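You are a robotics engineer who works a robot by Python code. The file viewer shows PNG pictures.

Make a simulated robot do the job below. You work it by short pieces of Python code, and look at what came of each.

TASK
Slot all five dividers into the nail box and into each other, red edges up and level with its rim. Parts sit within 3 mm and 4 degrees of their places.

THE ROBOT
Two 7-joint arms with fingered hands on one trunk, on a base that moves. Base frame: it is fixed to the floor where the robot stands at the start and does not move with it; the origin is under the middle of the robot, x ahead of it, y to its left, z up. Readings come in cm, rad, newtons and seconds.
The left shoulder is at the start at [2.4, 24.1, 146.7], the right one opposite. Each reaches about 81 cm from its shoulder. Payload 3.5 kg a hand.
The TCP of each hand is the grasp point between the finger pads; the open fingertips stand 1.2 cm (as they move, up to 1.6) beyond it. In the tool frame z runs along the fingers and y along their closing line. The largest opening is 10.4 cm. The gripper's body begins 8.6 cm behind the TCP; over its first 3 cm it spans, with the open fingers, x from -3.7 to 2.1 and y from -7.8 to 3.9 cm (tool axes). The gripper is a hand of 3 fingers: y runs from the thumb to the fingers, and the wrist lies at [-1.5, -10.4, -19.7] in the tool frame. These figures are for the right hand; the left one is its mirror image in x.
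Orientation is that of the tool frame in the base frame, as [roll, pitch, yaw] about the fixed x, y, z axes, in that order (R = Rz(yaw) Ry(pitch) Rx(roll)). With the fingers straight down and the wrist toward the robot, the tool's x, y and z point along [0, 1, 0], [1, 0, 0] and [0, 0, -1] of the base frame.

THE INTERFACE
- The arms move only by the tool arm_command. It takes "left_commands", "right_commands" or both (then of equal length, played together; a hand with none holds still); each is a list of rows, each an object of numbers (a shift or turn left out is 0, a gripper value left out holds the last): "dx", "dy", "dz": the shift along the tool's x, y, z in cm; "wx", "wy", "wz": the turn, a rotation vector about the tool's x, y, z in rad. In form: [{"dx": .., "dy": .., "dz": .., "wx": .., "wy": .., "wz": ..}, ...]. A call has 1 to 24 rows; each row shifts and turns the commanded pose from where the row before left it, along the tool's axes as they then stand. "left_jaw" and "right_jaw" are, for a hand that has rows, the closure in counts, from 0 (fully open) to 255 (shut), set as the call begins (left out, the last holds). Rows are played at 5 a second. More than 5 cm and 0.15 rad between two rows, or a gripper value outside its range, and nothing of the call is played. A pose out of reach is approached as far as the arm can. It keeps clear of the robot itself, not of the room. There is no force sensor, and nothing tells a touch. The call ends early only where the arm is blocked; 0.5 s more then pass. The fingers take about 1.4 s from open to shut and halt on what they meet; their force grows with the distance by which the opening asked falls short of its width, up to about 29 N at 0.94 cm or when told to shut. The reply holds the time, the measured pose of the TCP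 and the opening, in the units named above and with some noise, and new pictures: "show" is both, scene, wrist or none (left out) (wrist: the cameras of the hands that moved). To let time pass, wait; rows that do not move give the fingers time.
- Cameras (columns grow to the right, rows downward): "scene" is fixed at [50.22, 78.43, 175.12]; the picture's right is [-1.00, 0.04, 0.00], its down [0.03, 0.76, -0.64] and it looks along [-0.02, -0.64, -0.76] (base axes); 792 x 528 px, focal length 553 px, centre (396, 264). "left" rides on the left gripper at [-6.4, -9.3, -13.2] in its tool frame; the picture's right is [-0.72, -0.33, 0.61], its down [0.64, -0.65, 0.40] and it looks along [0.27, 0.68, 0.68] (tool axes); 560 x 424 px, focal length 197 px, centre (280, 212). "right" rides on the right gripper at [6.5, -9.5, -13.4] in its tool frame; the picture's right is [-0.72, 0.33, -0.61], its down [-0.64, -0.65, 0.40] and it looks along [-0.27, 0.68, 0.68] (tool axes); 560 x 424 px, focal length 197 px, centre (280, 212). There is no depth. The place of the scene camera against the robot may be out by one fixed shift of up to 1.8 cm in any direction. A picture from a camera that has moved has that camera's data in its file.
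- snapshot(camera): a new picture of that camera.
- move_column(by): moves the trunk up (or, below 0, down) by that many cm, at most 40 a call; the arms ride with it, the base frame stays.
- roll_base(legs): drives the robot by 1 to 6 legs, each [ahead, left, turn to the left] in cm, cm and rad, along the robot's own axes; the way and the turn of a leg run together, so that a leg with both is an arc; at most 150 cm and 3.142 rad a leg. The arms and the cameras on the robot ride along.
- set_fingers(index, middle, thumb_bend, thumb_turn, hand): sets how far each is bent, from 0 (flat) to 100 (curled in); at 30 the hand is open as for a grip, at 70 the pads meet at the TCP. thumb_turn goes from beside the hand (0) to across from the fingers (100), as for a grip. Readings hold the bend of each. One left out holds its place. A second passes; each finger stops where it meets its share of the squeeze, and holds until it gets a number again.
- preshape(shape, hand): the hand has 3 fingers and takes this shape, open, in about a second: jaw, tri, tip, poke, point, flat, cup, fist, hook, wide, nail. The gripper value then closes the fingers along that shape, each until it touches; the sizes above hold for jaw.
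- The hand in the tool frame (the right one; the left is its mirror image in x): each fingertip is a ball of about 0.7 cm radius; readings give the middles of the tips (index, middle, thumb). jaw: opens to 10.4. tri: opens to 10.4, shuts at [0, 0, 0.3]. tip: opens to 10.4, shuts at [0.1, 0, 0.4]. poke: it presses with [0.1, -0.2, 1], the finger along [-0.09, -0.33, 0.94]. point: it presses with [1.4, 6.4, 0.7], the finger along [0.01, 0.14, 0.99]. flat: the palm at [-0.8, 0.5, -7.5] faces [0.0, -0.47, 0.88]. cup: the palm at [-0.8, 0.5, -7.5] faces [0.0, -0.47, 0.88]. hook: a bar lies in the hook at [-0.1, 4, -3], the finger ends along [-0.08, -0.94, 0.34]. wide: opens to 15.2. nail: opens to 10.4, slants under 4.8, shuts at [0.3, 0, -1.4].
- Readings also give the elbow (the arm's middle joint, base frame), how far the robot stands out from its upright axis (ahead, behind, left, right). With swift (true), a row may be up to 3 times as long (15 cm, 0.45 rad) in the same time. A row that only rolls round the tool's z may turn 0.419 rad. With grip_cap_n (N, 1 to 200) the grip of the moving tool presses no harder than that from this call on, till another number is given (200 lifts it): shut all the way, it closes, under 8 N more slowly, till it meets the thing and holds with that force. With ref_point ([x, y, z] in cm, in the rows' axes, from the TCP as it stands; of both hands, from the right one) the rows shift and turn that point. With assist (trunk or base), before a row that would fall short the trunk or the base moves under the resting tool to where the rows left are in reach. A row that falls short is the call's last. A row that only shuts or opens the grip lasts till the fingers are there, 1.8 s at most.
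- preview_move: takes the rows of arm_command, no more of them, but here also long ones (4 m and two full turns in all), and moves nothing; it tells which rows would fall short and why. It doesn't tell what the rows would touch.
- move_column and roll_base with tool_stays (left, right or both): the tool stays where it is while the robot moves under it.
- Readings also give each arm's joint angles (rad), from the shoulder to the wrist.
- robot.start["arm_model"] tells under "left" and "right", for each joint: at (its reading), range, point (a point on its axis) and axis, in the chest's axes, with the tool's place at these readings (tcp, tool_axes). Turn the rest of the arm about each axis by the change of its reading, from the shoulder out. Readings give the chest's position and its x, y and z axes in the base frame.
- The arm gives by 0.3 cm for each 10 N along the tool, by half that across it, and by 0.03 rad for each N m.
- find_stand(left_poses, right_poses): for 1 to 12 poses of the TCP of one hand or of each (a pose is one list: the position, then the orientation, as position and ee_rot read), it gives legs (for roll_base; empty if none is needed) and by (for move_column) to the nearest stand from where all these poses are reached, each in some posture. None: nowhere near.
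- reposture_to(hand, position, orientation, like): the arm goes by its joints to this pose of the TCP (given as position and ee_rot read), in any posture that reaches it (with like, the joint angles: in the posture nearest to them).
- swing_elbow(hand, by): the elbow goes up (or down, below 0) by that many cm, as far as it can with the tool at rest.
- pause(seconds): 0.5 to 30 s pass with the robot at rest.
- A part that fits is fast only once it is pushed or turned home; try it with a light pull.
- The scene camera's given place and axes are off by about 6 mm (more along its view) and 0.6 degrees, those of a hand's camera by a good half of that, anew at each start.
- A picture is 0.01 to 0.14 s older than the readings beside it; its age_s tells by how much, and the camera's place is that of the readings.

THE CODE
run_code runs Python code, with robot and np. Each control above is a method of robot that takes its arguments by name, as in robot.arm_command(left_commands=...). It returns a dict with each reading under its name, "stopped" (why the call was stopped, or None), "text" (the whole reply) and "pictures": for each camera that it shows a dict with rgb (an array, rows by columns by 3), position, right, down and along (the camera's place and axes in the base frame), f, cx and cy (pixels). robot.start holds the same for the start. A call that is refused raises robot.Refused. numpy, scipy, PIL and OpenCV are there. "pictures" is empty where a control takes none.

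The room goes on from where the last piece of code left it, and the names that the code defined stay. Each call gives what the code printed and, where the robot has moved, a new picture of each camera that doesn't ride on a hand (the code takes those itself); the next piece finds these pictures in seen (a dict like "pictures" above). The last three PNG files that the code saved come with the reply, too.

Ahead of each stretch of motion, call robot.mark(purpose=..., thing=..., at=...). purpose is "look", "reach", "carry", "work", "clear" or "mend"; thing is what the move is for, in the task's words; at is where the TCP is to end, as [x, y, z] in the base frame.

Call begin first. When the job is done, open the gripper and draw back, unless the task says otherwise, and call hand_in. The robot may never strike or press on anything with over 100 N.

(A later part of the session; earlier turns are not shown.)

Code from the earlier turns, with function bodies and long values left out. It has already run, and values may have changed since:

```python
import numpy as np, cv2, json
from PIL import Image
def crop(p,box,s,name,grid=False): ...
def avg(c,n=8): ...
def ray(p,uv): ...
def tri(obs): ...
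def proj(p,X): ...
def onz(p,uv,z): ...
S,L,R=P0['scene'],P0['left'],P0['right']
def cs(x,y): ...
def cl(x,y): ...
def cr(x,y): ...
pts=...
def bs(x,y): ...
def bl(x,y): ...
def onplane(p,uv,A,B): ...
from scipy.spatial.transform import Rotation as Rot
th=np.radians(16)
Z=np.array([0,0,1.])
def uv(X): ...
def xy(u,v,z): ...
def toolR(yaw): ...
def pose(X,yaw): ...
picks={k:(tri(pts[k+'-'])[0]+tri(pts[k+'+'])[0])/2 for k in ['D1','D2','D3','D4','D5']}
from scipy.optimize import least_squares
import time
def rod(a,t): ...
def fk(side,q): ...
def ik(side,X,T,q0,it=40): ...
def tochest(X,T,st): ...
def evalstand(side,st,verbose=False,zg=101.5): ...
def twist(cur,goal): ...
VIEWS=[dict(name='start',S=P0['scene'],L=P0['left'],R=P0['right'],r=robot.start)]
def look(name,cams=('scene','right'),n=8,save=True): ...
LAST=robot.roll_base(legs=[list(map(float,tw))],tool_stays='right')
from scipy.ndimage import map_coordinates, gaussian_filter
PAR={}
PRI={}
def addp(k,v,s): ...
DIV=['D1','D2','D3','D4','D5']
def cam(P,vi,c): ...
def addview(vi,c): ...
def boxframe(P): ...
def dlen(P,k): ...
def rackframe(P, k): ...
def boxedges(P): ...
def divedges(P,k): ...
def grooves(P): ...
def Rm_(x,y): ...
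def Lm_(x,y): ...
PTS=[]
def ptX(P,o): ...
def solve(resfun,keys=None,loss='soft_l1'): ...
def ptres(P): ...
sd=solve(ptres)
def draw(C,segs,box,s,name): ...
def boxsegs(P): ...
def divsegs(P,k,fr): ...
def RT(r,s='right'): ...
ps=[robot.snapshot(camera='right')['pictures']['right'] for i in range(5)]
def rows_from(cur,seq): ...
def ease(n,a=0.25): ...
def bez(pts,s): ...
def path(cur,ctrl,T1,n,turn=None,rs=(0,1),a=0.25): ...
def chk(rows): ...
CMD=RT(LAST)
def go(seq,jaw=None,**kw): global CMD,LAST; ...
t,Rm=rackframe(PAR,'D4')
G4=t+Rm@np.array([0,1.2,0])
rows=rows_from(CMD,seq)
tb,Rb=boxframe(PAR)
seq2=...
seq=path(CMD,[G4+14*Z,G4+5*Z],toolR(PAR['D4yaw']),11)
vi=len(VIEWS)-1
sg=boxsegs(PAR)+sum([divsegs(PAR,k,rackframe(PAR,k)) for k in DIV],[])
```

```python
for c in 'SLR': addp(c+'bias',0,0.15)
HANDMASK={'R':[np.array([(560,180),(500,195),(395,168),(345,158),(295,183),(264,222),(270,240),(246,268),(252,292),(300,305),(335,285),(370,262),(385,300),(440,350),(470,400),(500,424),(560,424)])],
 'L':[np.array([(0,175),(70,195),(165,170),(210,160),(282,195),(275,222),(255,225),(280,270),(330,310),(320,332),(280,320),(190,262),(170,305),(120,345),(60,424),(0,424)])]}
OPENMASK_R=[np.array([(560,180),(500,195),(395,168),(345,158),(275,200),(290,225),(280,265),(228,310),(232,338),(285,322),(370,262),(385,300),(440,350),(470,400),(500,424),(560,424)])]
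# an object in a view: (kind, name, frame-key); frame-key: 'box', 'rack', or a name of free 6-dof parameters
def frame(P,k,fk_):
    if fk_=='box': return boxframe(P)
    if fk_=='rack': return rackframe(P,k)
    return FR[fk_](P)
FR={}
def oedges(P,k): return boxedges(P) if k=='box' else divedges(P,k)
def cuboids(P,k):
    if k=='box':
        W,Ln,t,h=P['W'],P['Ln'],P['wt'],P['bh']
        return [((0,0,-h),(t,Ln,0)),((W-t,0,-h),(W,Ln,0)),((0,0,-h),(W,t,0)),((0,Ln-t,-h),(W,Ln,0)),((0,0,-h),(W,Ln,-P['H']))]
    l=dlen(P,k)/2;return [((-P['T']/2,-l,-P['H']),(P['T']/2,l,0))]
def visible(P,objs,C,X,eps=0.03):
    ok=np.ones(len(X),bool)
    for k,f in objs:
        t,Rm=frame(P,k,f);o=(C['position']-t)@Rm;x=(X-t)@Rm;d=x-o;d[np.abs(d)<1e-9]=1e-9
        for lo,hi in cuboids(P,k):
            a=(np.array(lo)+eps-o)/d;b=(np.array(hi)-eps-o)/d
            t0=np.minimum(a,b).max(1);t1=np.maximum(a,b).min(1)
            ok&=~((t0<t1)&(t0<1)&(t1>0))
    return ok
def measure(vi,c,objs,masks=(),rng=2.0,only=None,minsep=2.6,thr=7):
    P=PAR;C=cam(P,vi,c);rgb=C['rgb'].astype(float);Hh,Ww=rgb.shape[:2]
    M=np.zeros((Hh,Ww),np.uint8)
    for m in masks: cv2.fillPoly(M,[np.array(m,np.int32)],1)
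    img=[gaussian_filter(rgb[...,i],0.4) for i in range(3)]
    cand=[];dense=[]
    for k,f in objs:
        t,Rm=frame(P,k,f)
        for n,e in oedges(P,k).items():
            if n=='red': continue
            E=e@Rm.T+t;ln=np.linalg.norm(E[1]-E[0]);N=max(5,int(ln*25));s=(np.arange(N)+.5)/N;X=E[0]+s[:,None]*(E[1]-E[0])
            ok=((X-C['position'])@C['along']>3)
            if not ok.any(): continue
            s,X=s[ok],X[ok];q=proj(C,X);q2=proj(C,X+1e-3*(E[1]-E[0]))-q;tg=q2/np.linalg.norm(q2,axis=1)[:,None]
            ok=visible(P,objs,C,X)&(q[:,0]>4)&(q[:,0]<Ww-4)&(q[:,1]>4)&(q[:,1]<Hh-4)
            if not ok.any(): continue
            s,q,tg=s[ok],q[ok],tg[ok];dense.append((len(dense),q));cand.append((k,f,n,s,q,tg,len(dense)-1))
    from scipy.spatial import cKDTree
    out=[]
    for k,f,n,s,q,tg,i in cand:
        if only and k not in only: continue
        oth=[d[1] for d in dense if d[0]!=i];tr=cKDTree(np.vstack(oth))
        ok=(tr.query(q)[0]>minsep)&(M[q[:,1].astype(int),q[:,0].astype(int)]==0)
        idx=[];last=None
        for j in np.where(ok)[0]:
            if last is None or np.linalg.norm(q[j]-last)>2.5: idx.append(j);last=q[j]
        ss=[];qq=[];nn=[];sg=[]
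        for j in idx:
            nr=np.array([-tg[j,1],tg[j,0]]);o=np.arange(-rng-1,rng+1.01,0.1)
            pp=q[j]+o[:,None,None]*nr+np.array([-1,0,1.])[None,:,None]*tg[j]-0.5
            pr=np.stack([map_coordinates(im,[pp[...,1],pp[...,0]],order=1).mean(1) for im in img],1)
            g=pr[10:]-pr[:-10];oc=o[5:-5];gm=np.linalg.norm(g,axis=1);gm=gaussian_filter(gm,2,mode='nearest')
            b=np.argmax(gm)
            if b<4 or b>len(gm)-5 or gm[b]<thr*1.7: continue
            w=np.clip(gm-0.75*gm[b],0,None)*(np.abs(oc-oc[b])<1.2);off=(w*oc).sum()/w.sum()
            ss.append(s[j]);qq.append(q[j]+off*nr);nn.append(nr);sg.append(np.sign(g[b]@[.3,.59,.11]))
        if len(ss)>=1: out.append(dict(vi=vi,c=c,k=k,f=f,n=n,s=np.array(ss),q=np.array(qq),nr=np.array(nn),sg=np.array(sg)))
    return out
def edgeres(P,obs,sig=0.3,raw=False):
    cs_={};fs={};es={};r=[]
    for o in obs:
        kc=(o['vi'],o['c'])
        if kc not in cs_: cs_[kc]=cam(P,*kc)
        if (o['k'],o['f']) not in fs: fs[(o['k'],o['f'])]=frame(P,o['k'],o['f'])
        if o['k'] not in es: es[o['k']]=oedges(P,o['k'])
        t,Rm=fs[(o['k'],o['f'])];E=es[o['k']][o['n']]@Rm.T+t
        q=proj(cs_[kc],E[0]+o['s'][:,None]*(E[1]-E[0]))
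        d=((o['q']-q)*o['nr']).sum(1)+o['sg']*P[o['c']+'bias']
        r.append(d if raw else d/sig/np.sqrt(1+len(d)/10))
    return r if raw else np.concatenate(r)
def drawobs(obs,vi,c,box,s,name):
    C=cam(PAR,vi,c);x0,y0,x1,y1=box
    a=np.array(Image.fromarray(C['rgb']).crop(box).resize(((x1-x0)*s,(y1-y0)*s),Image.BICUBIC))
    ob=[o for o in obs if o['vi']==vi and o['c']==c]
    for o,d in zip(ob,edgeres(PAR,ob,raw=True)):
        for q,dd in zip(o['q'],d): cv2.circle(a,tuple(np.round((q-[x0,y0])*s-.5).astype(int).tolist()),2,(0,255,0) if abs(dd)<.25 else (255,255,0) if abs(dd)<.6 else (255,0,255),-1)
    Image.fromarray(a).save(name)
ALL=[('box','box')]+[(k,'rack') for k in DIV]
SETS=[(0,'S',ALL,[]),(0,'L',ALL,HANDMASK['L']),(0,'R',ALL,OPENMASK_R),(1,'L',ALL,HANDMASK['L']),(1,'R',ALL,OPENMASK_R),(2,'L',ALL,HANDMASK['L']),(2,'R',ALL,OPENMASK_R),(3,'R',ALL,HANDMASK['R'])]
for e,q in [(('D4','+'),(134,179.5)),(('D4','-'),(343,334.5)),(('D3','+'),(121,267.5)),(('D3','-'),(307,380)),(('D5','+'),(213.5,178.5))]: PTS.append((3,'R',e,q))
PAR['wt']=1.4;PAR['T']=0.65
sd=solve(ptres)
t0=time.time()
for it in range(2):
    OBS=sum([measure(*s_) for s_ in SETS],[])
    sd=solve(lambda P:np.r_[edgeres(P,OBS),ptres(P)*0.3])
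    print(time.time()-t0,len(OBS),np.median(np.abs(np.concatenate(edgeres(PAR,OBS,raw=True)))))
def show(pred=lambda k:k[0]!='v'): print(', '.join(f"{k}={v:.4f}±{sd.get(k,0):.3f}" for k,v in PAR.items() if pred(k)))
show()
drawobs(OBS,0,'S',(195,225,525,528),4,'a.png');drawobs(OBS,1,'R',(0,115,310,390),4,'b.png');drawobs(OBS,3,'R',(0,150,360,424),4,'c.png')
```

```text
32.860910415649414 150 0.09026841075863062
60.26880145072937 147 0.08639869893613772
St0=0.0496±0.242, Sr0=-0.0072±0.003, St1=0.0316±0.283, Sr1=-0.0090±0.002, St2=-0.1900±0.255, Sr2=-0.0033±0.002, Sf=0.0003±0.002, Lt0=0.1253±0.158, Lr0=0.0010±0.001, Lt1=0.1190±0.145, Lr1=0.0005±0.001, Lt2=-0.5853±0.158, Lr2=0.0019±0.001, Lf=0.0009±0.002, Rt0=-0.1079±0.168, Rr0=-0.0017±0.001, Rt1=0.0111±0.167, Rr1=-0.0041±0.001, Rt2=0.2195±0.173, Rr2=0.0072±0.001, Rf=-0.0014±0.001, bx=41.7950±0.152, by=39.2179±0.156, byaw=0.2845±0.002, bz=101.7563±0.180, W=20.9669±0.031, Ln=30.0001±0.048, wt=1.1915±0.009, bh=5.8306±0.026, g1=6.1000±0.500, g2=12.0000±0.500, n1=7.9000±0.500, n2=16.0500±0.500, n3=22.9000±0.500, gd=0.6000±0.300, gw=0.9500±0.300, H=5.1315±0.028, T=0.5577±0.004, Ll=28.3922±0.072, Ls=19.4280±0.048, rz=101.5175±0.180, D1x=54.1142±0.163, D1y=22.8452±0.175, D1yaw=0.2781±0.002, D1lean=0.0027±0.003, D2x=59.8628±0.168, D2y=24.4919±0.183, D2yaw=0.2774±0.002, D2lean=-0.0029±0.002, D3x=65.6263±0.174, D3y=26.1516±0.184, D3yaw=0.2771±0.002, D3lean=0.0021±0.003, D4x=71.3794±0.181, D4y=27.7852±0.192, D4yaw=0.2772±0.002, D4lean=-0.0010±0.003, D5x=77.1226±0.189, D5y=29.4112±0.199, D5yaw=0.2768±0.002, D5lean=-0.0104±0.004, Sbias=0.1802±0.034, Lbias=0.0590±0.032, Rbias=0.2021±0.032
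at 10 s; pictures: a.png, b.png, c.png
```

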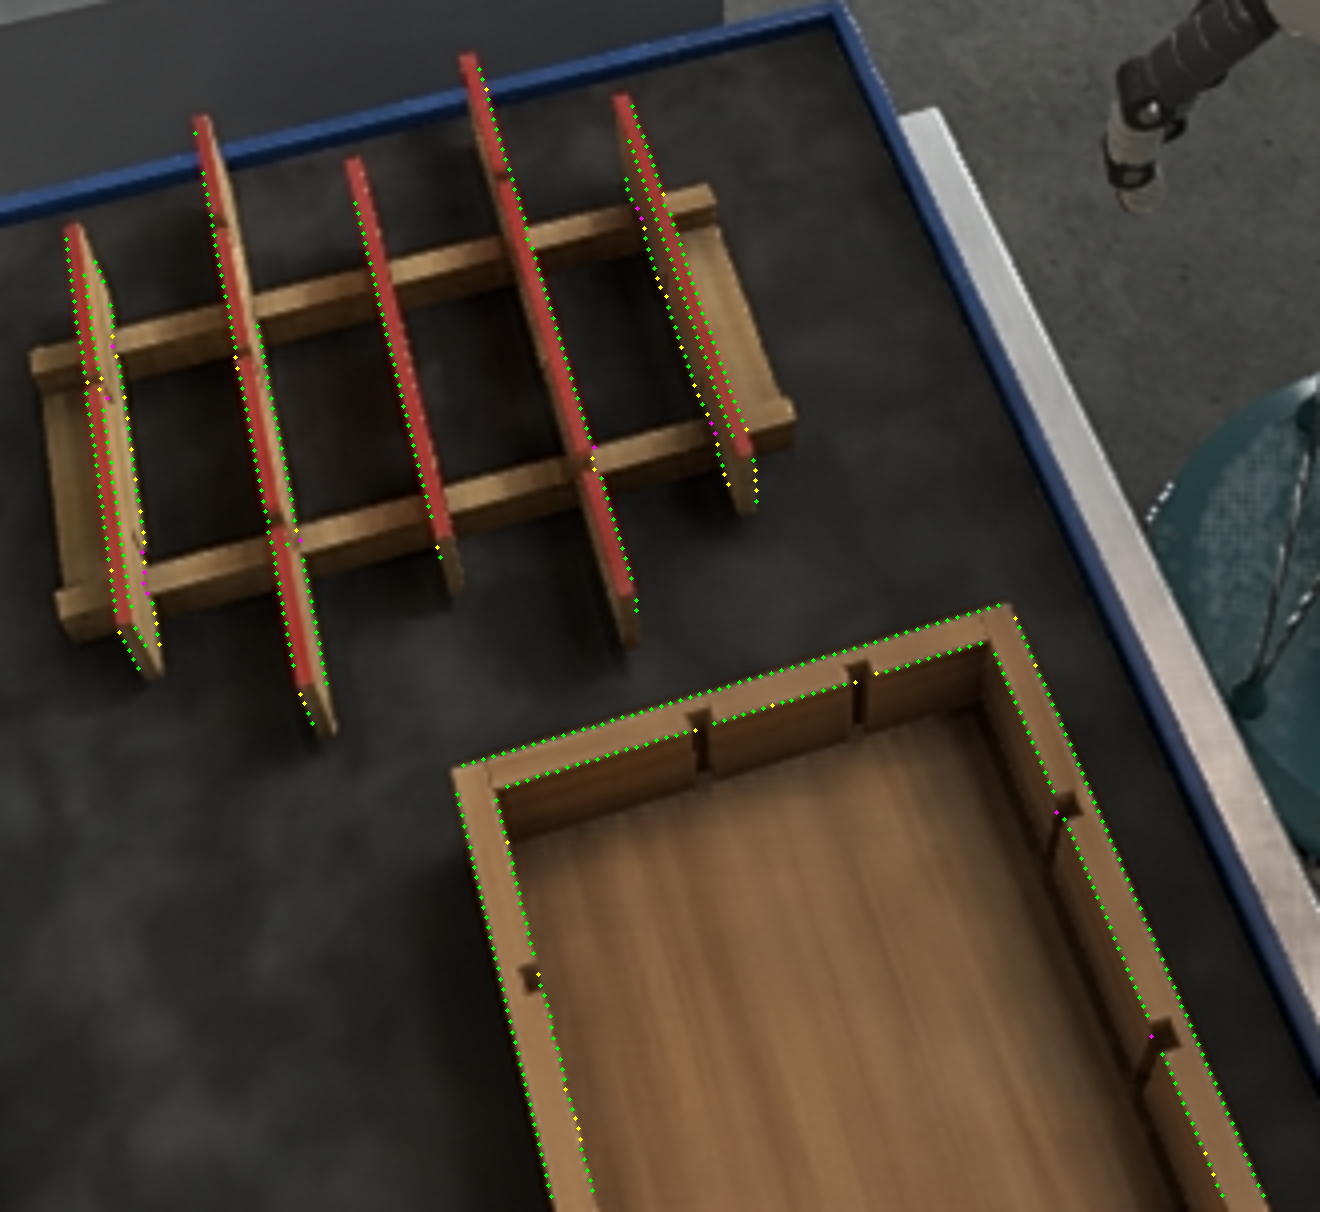

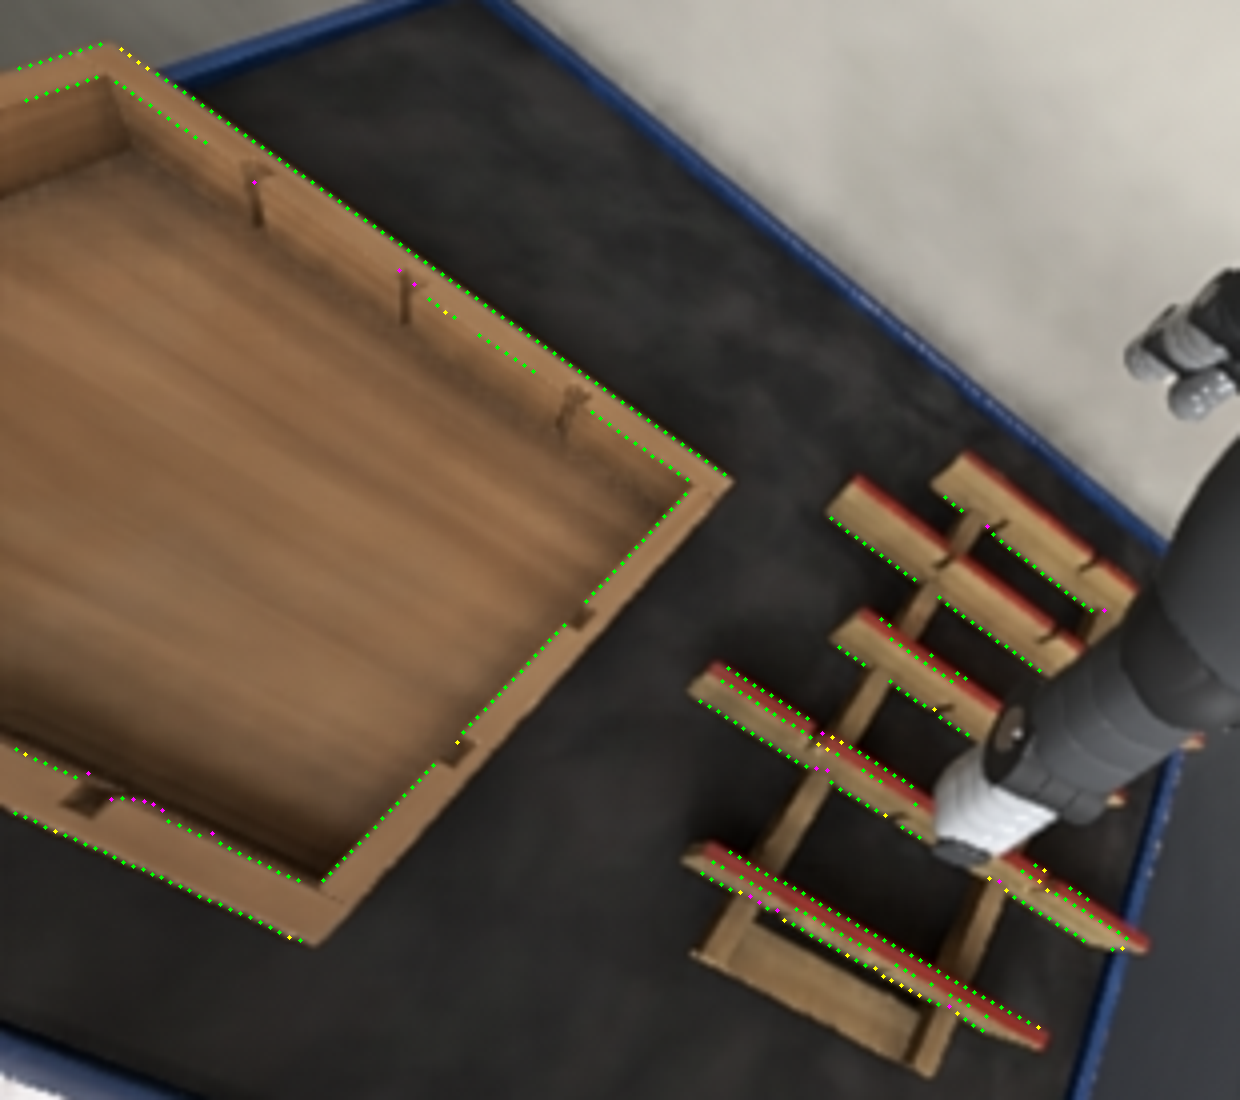

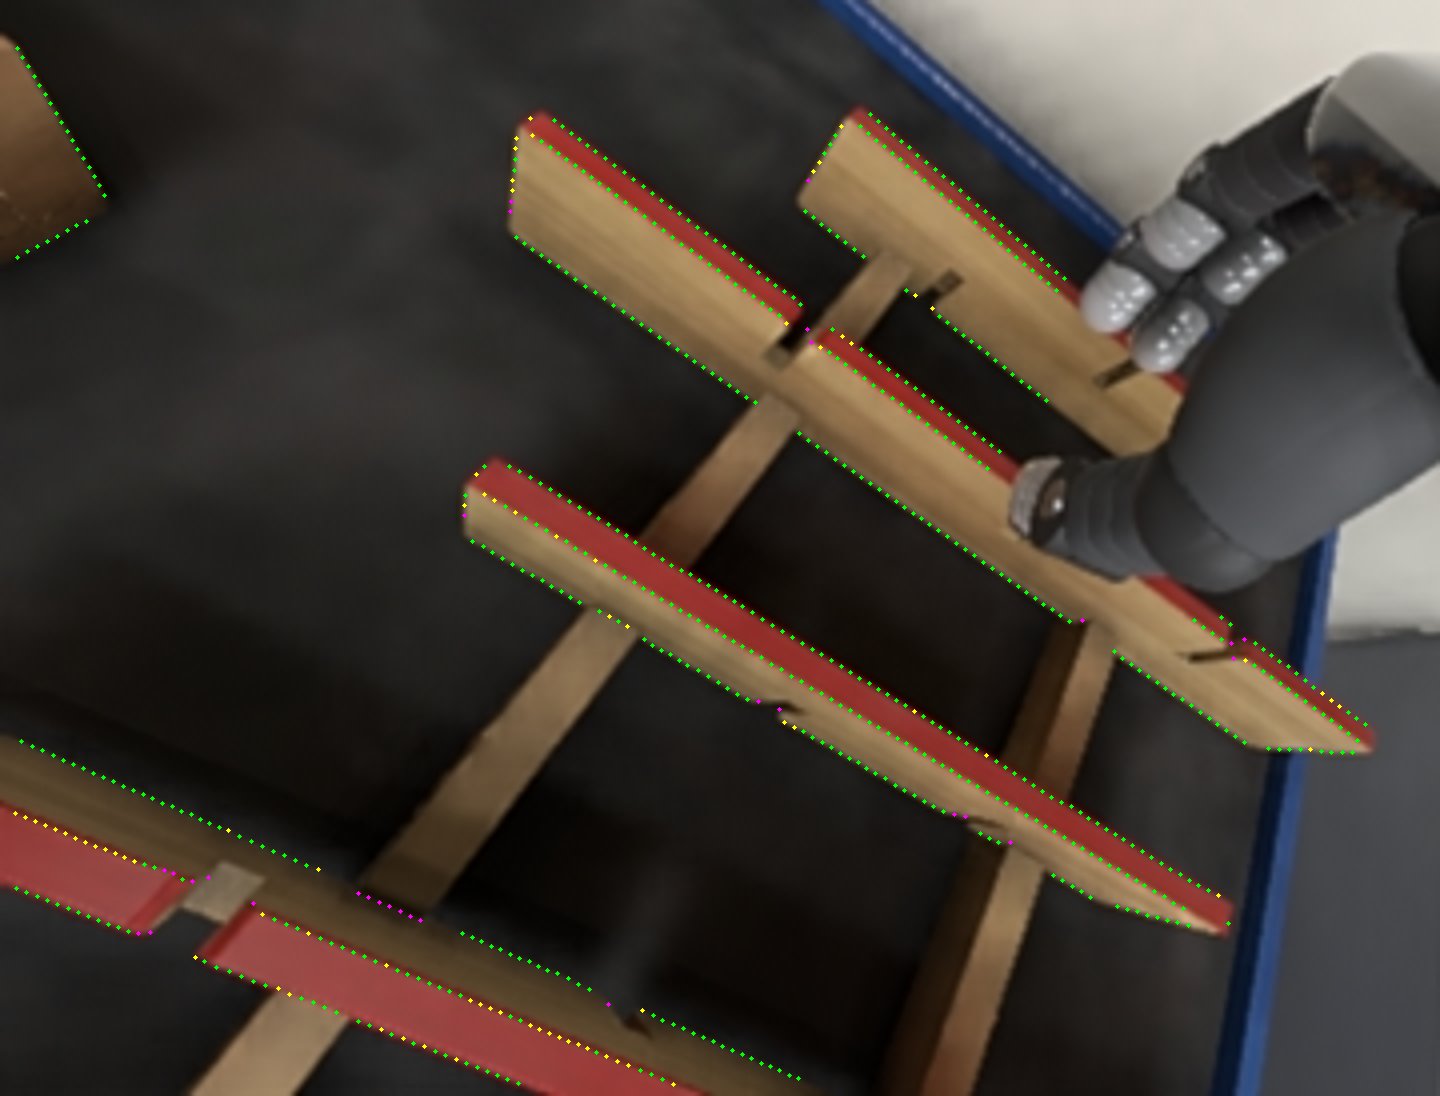

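```python
def rect(C,o,ax,ay,xr,yr,s):
    xs=np.arange(xr[0],xr[1],1/s)+.5/s;ys=np.arange(yr[0],yr[1],1/s)+.5/s
    X=o+xs[None,:,None]*ax+ys[:,None,None]*ay;q=proj(C,X).astype(np.float32)-0.5
    a=cv2.remap(C['rgb'],q[...,0],q[...,1],cv2.INTER_CUBIC)
    return a,xs,ys
def ticks(a,xr,s):
    a=a.copy()
    for x in np.arange(np.ceil(xr[0]*2)/2,xr[1],0.5):
        X=int(round((x-xr[0])*s));cv2.line(a,(X,0),(X,9 if x%1==0 else 4),(0,255,255),1)
        if x%1==0: cv2.putText(a,str(int(x)),(X-5,21),0,0.35,(0,255,255),1)
    return a
tb,Rb=boxframe(PAR);W,Ln=PAR['W'],PAR['Ln'];ims=[]
for vi,c,o,ax,ay in [(0,'S',tb,Rb[:,0],Rb[:,1]),(1,'L',tb,Rb[:,0],Rb[:,1]),(1,'R',tb,Rb[:,0],Rb[:,1]),(2,'L',tb+Ln*Rb[:,1],Rb[:,0],-Rb[:,1]),(0,'L',tb+Ln*Rb[:,1],Rb[:,0],-Rb[:,1]),
   (0,'S',tb,Rb[:,1],Rb[:,0]),(1,'L',tb,Rb[:,1],Rb[:,0]),(0,'S',tb+W*Rb[:,0],Rb[:,1],-Rb[:,0]),(1,'R',tb+W*Rb[:,0],Rb[:,1],-Rb[:,0]),(2,'L',tb+W*Rb[:,0],Rb[:,1],-Rb[:,0])]:
    a,xs,ys=rect(cam(PAR,vi,c),o,ax,ay,(-1,31),(-.6,2),50);ims.append(ticks(a,(-1,31),50))
Image.fromarray(np.vstack(ims)).save('a.png')
ims=[]
for k,vi,c in [('D4',3,'R'),('D4',0,'R'),('D2',0,'L'),('D5',0,'R'),('D3',0,'R'),('D1',0,'L')]:
    t,Rm=rackframe(PAR,k);a,xs,ys=rect(cam(PAR,vi,c),t-Rm[:,0]*PAR['T']/2,Rm[:,1],-Rm[:,2],(-15.5,15.5),(-.6,5.6),40);ims.append(ticks(a,(-15.5,15.5),40))
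Image.fromarray(np.vstack(ims)).save('b.png')
```

```text
at 10 s; pictures: a.png, b.png
```

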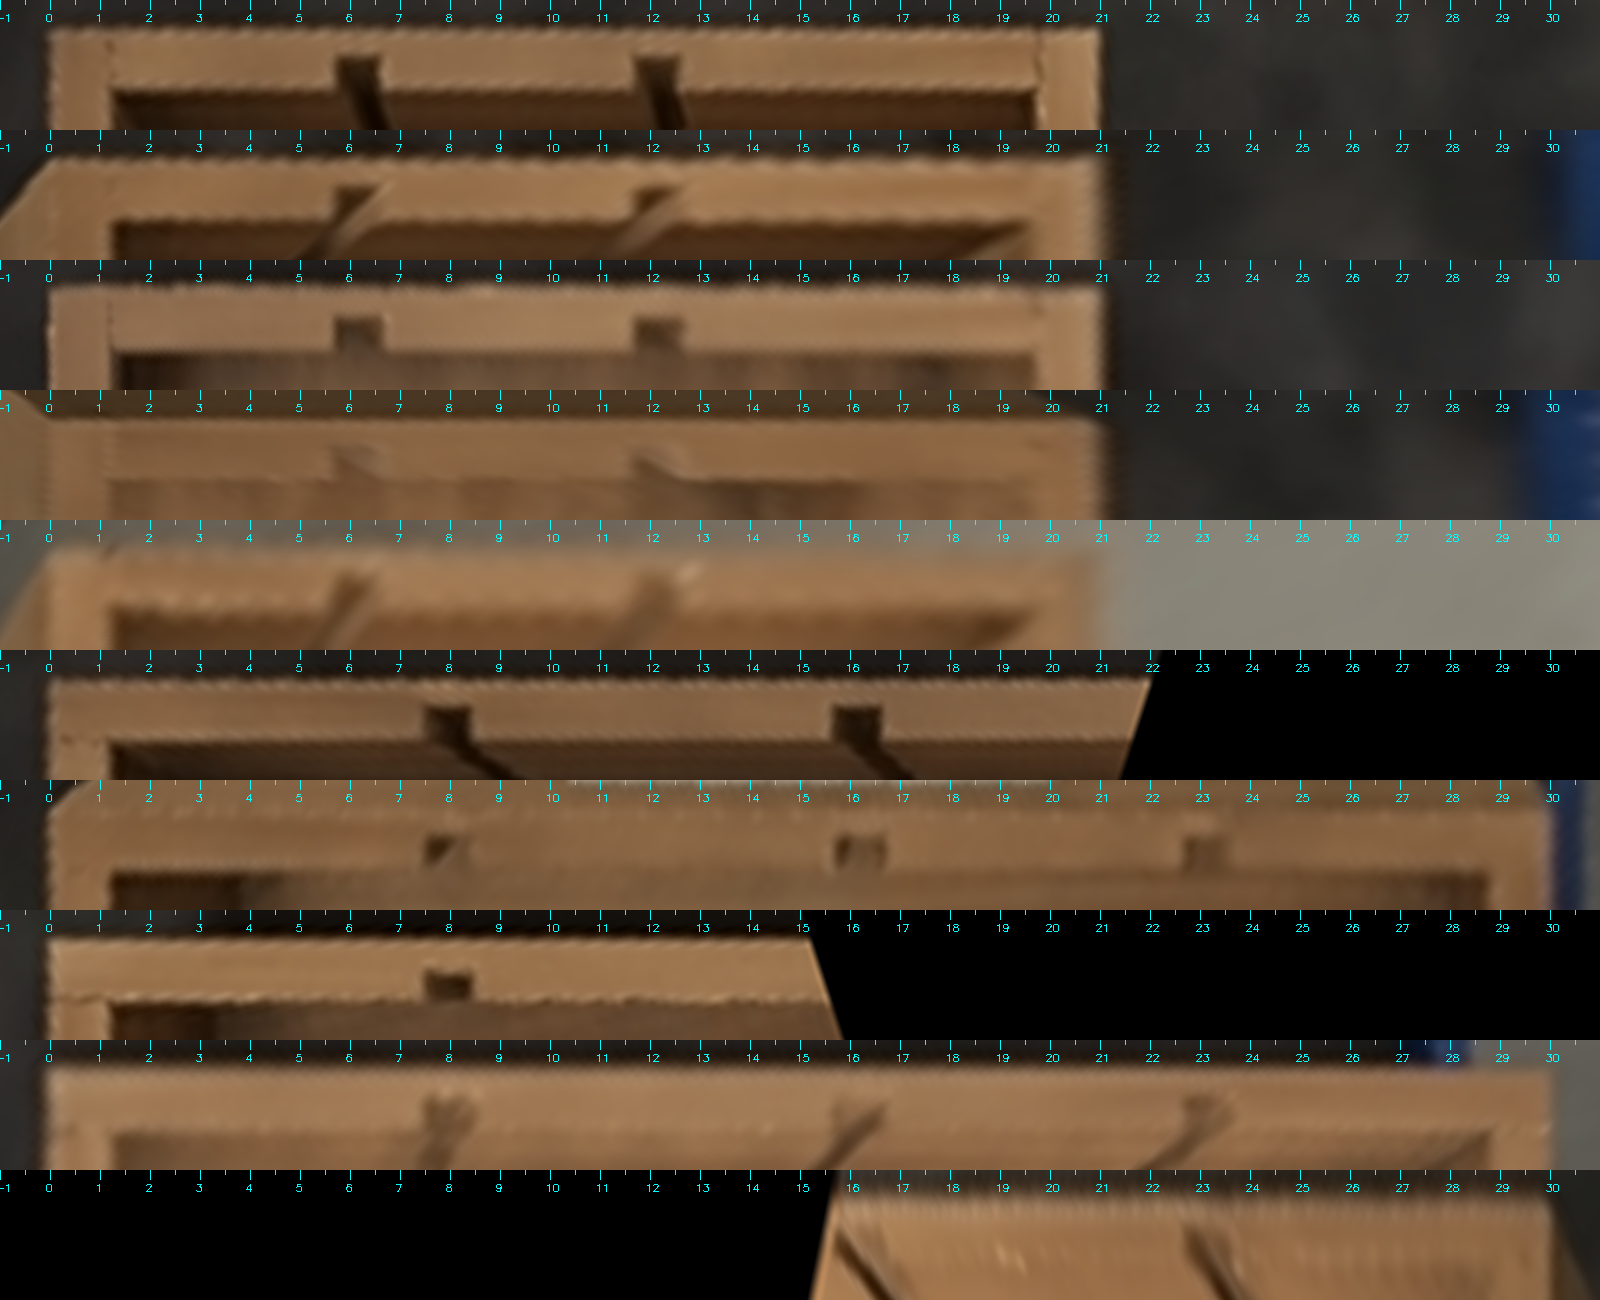

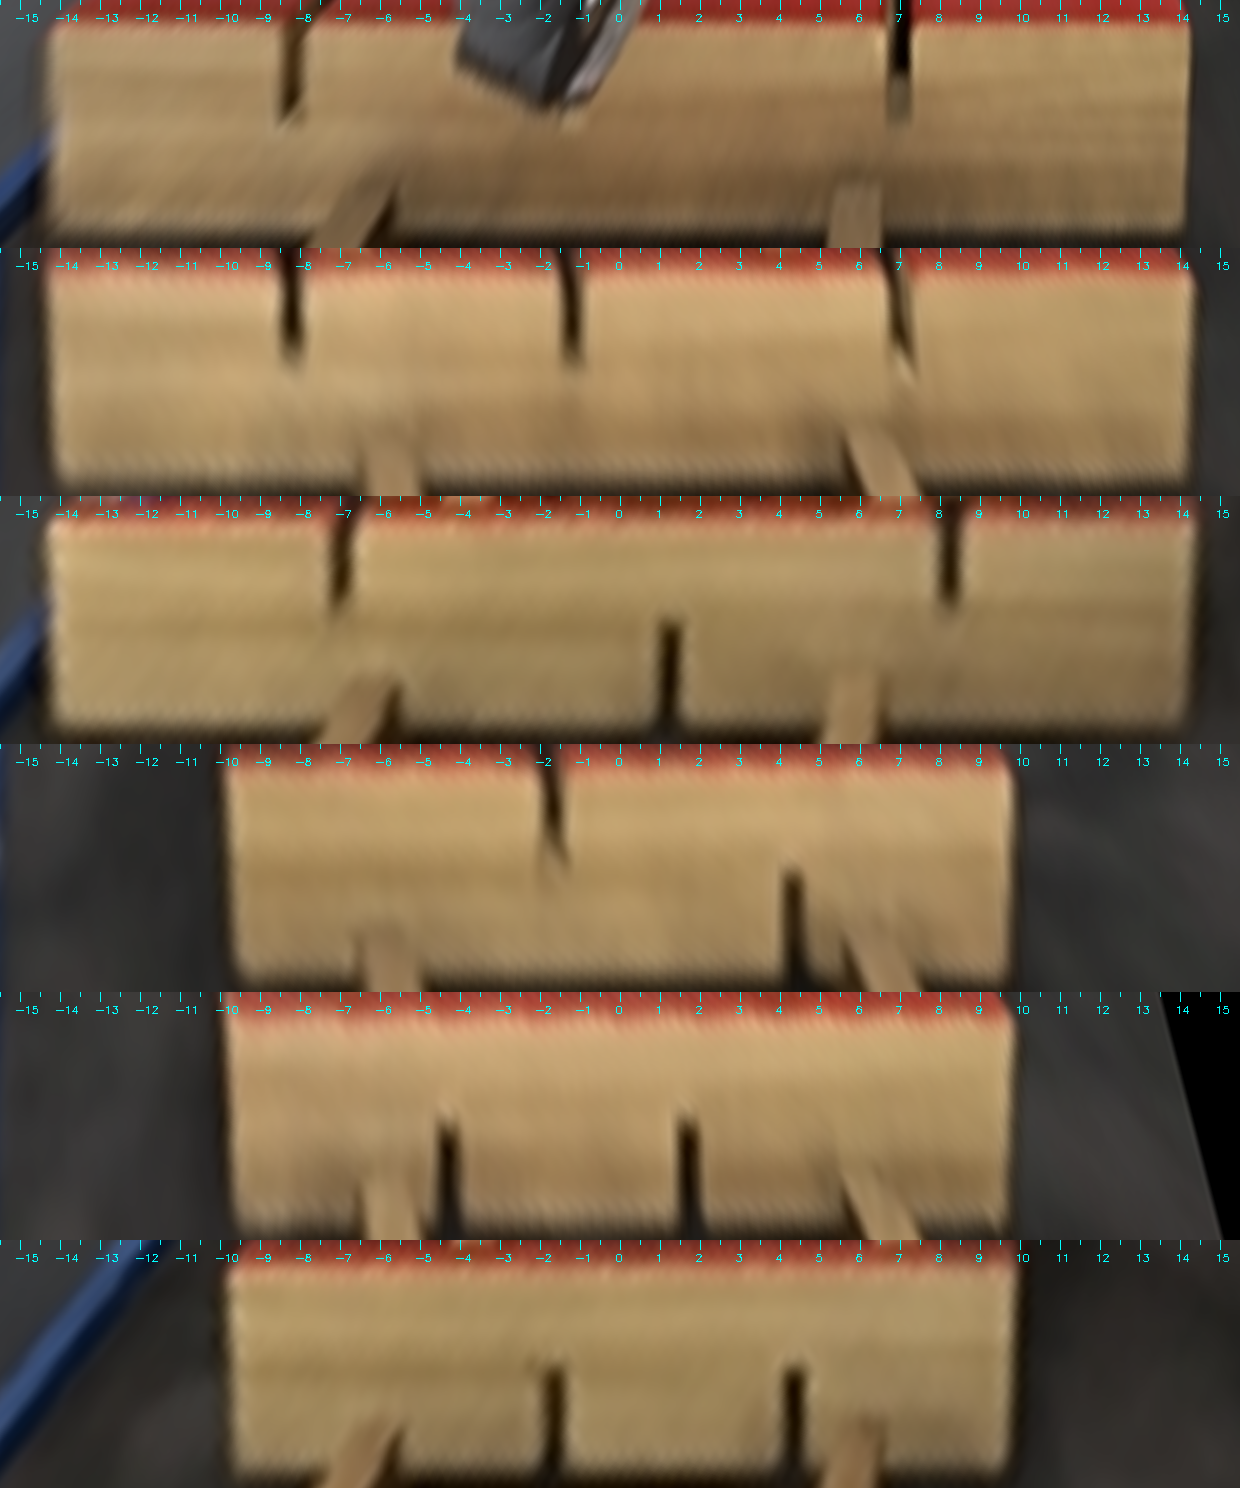

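```python
for k,v in dict(g1=6.17,g2=12.15,n1=7.98,n2=16.18,n3=23.15,gd=0.65,gw=1.0).items(): addp(k,v,0.03)
addp('tap',0.18,0.1)
def divedges(P,k):
    l=dlen(P,k)/2;t=P['T']/2;H=P['H'];lb=l-P['tap'];E={'red':((0,-l,0),(0,l,0))}
    for s,sn in[(-1,'n'),(1,'f')]:
        E['b'+sn]=((s*t,-lb,-H),(s*t,lb,-H));E['t'+sn]=((s*t,-l,0),(s*t,l,0))
        for e,en in[(-1,'-'),(1,'+')]: E['v'+sn+en]=((s*t,e*l,0),(s*t,e*lb,-H))
    for e,en in[(-1,'-'),(1,'+')]:
        E['e'+en]=((-t,e*l,0),(t,e*l,0));E['eb'+en]=((-t,e*lb,-H),(t,e*lb,-H))
    return {k:np.array(v,float) for k,v in E.items()}
def cuboids(P,k):
    if k=='box':
        W,Ln,t,h=P['W'],P['Ln'],P['wt'],P['bh']
        return [((0,0,-h),(t,Ln,0)),((W-t,0,-h),(W,Ln,0)),((0,0,-h),(W,t,0)),((0,Ln-t,-h),(W,Ln,0)),((0,0,-h),(W,Ln,-P['H']))]
    l=dlen(P,k)/2-P['tap'];return [((-P['T']/2,-l,-P['H']),(P['T']/2,l,0))]
t,Rm=rackframe(PAR,'D4')
G4=t+Rm@np.array([0,1.3,-1.3]);print(G4)
robot.mark(purpose='reach',thing='long divider with three top notches',at=list(map(float,G4)))
go(path(CMD,[G4+3*Z,G4],toolR(PAR['D4yaw']),5))
go([CMD],jaw=255)
d=look('gripD4');vi=len(VIEWS)-1;addview(vi,'R')
sg=sum([divsegs(PAR,k,rackframe(PAR,k)) for k in DIV],[])
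draw(cam(PAR,vi,'R'),sg,(0,100,400,424),4,'a.png')
```

```text
[ 71.02  29.04 100.22]
t 11.5 stopped None pos [ 70.97  29.08 100.25] err [-0.05  0.04  0.03] rot err(mrad) [ 0.95  4.   -2.95] grip 3.72 q [0.935, 1.007, -1.51, 1.08, 0.927, -0.435, 0.838] tips [[0.66, 2.47, 0.41], [-1.18, 2.57, 0.4], [0.01, -2.56, 0.32]]
t 13.7 stopped None pos [ 70.96  29.12 100.23] err [-0.06  0.08  0.01] rot err(mrad) [ 0.95  4.   -2.95] grip 0.08 q [0.935, 1.007, -1.51, 1.08, 0.923, -0.435, 0.84] tips [[0.54, 0.54, 0.37], [-0.95, 0.59, 0.31], [-0.02, -0.92, 0.22]]
at 14 s; pictures: scene, right.png, a.png
```

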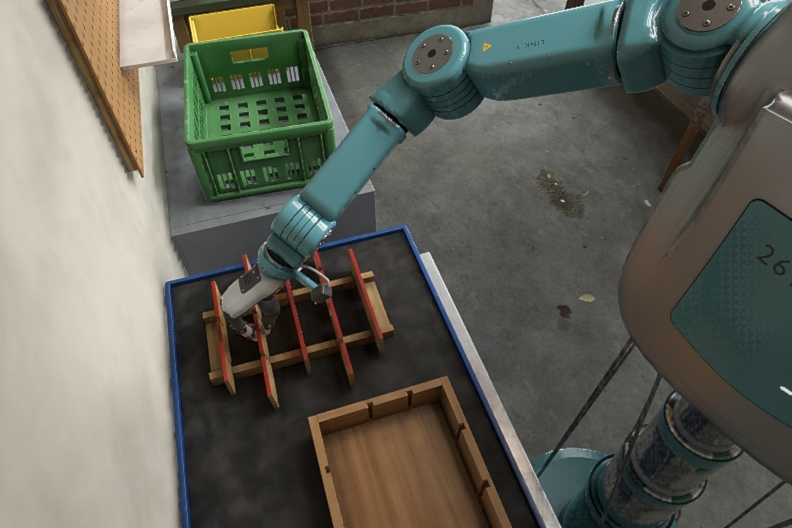

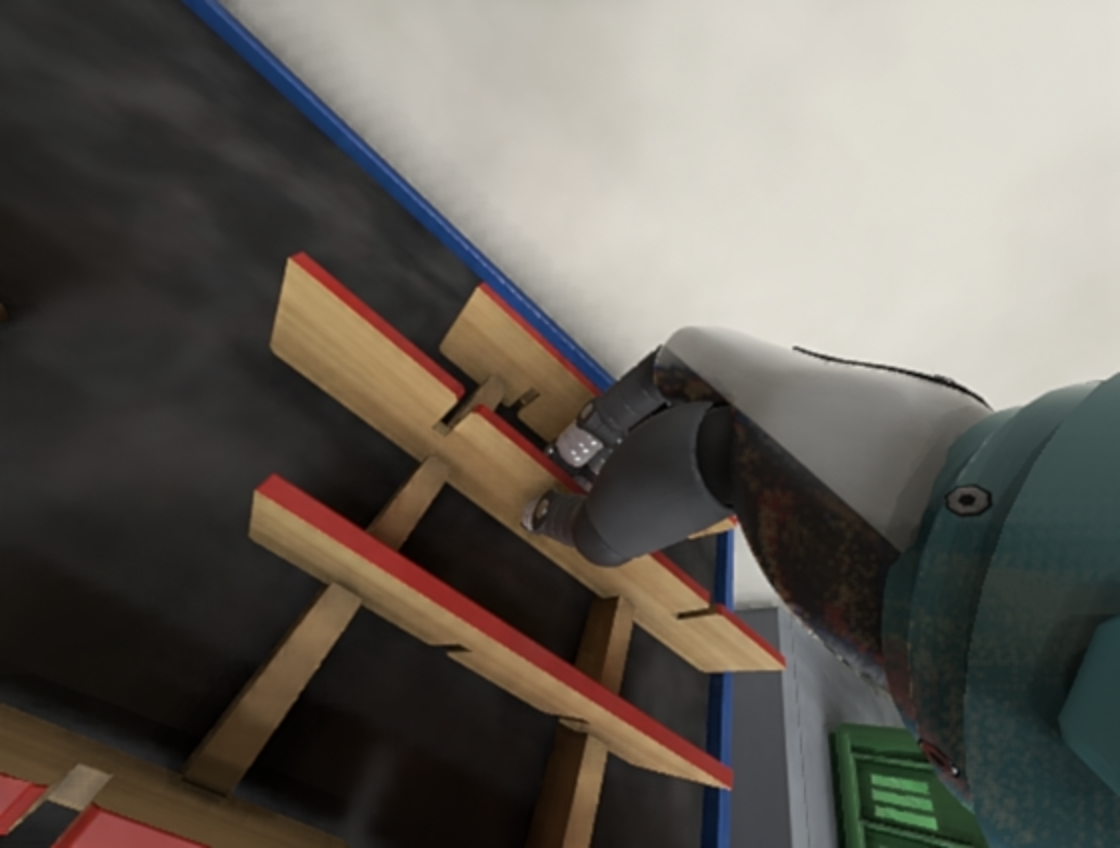

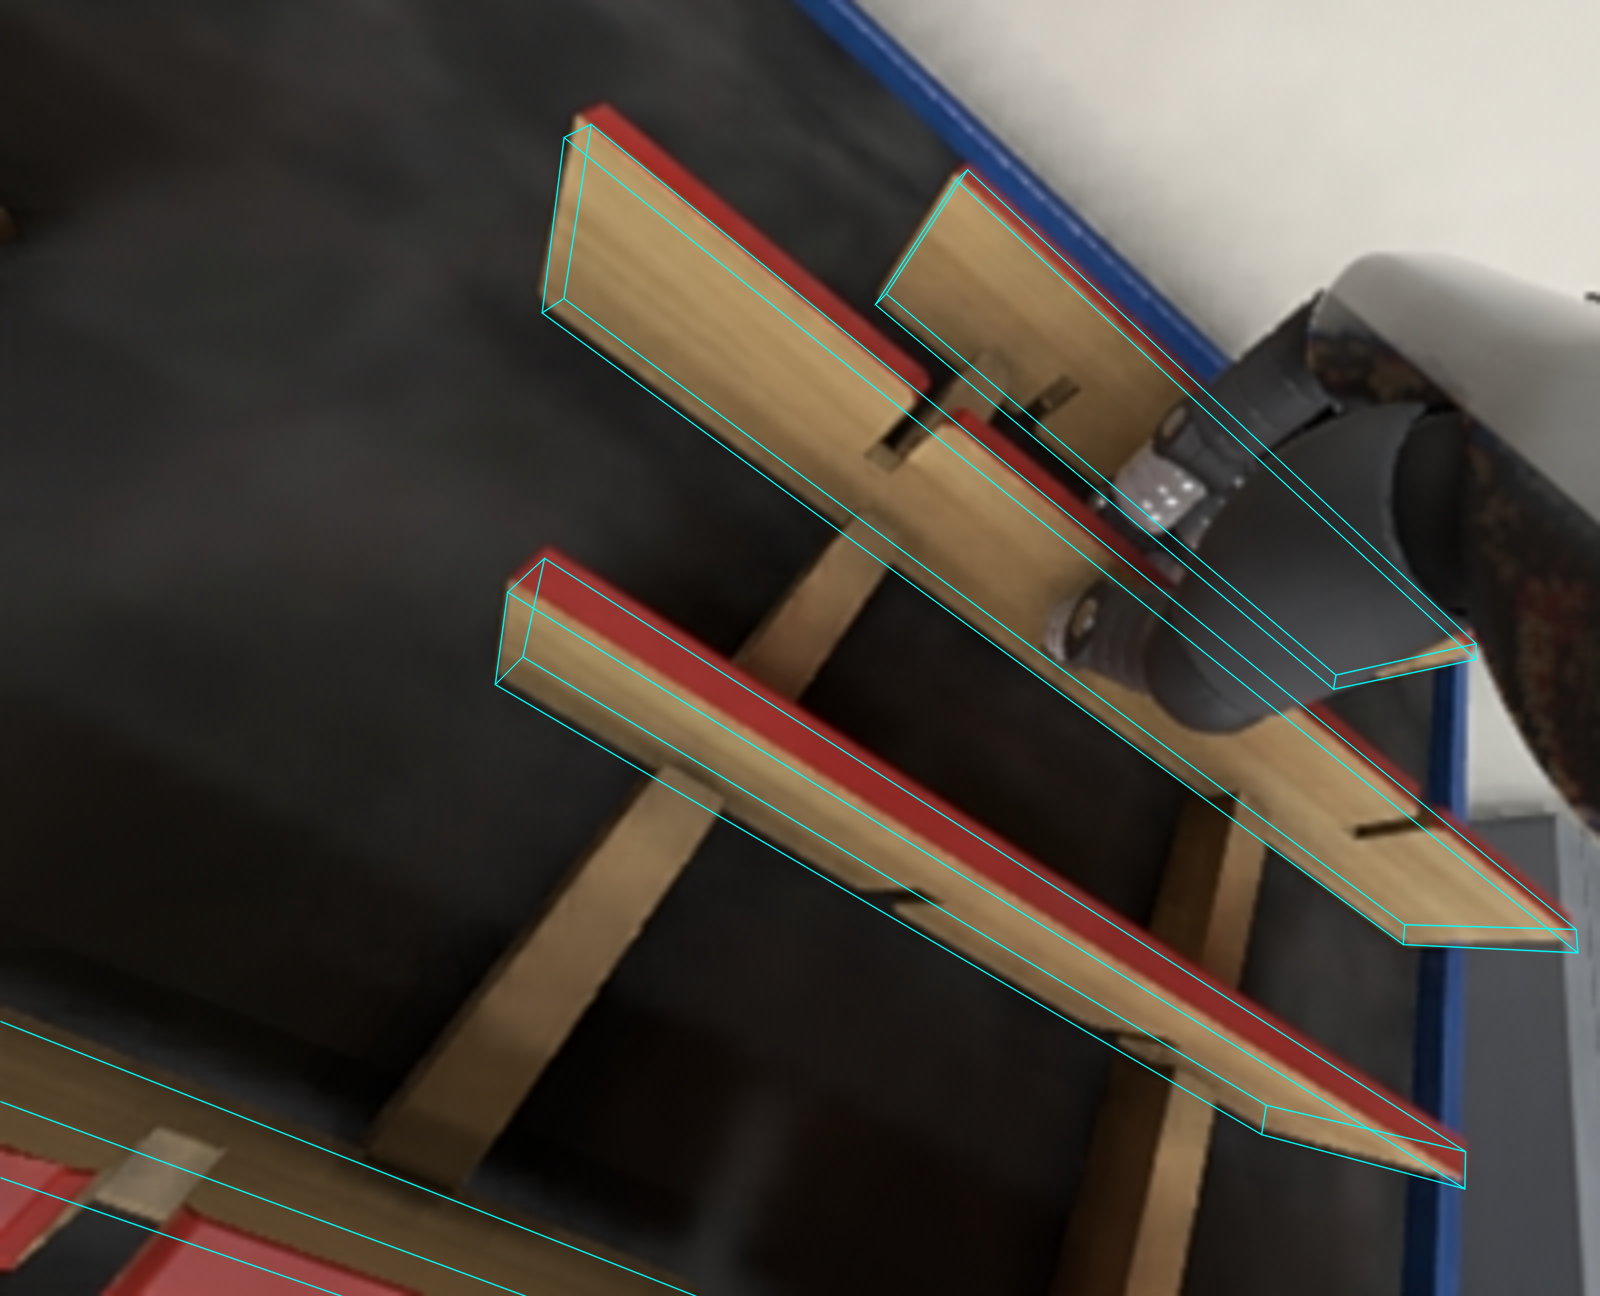

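```python
tb,Rb=boxframe(PAR)
robot.mark(purpose='carry',thing='long divider with three top notches',at=list(map(float,tb+Rb@np.array([6.17,13.7,-1.3]))))
go(path(CMD,[CMD[0]+7.5*Z],CMD[1],7,a=0.35))
d=look('liftD4');vi=len(VIEWS)-1;addview(vi,'R')
crop(d['S'],(170,200,420,420),5,'a.png')
```

```text
t 15.5 stopped None pos [ 70.92  28.94 107.72] err [-0.1 -0.1  0. ] rot err(mrad) [ 1.49  2.08 -2.95] grip 0.0 q [1.068, 1.157, -1.503, 1.319, 0.962, -0.604, 0.824] tips [[0.71, 0.48, 0.39], [-1.41, 0.57, 0.28], [0.17, -0.85, 0.22]]
at 16 s; pictures: scene, right.png, a.png
```

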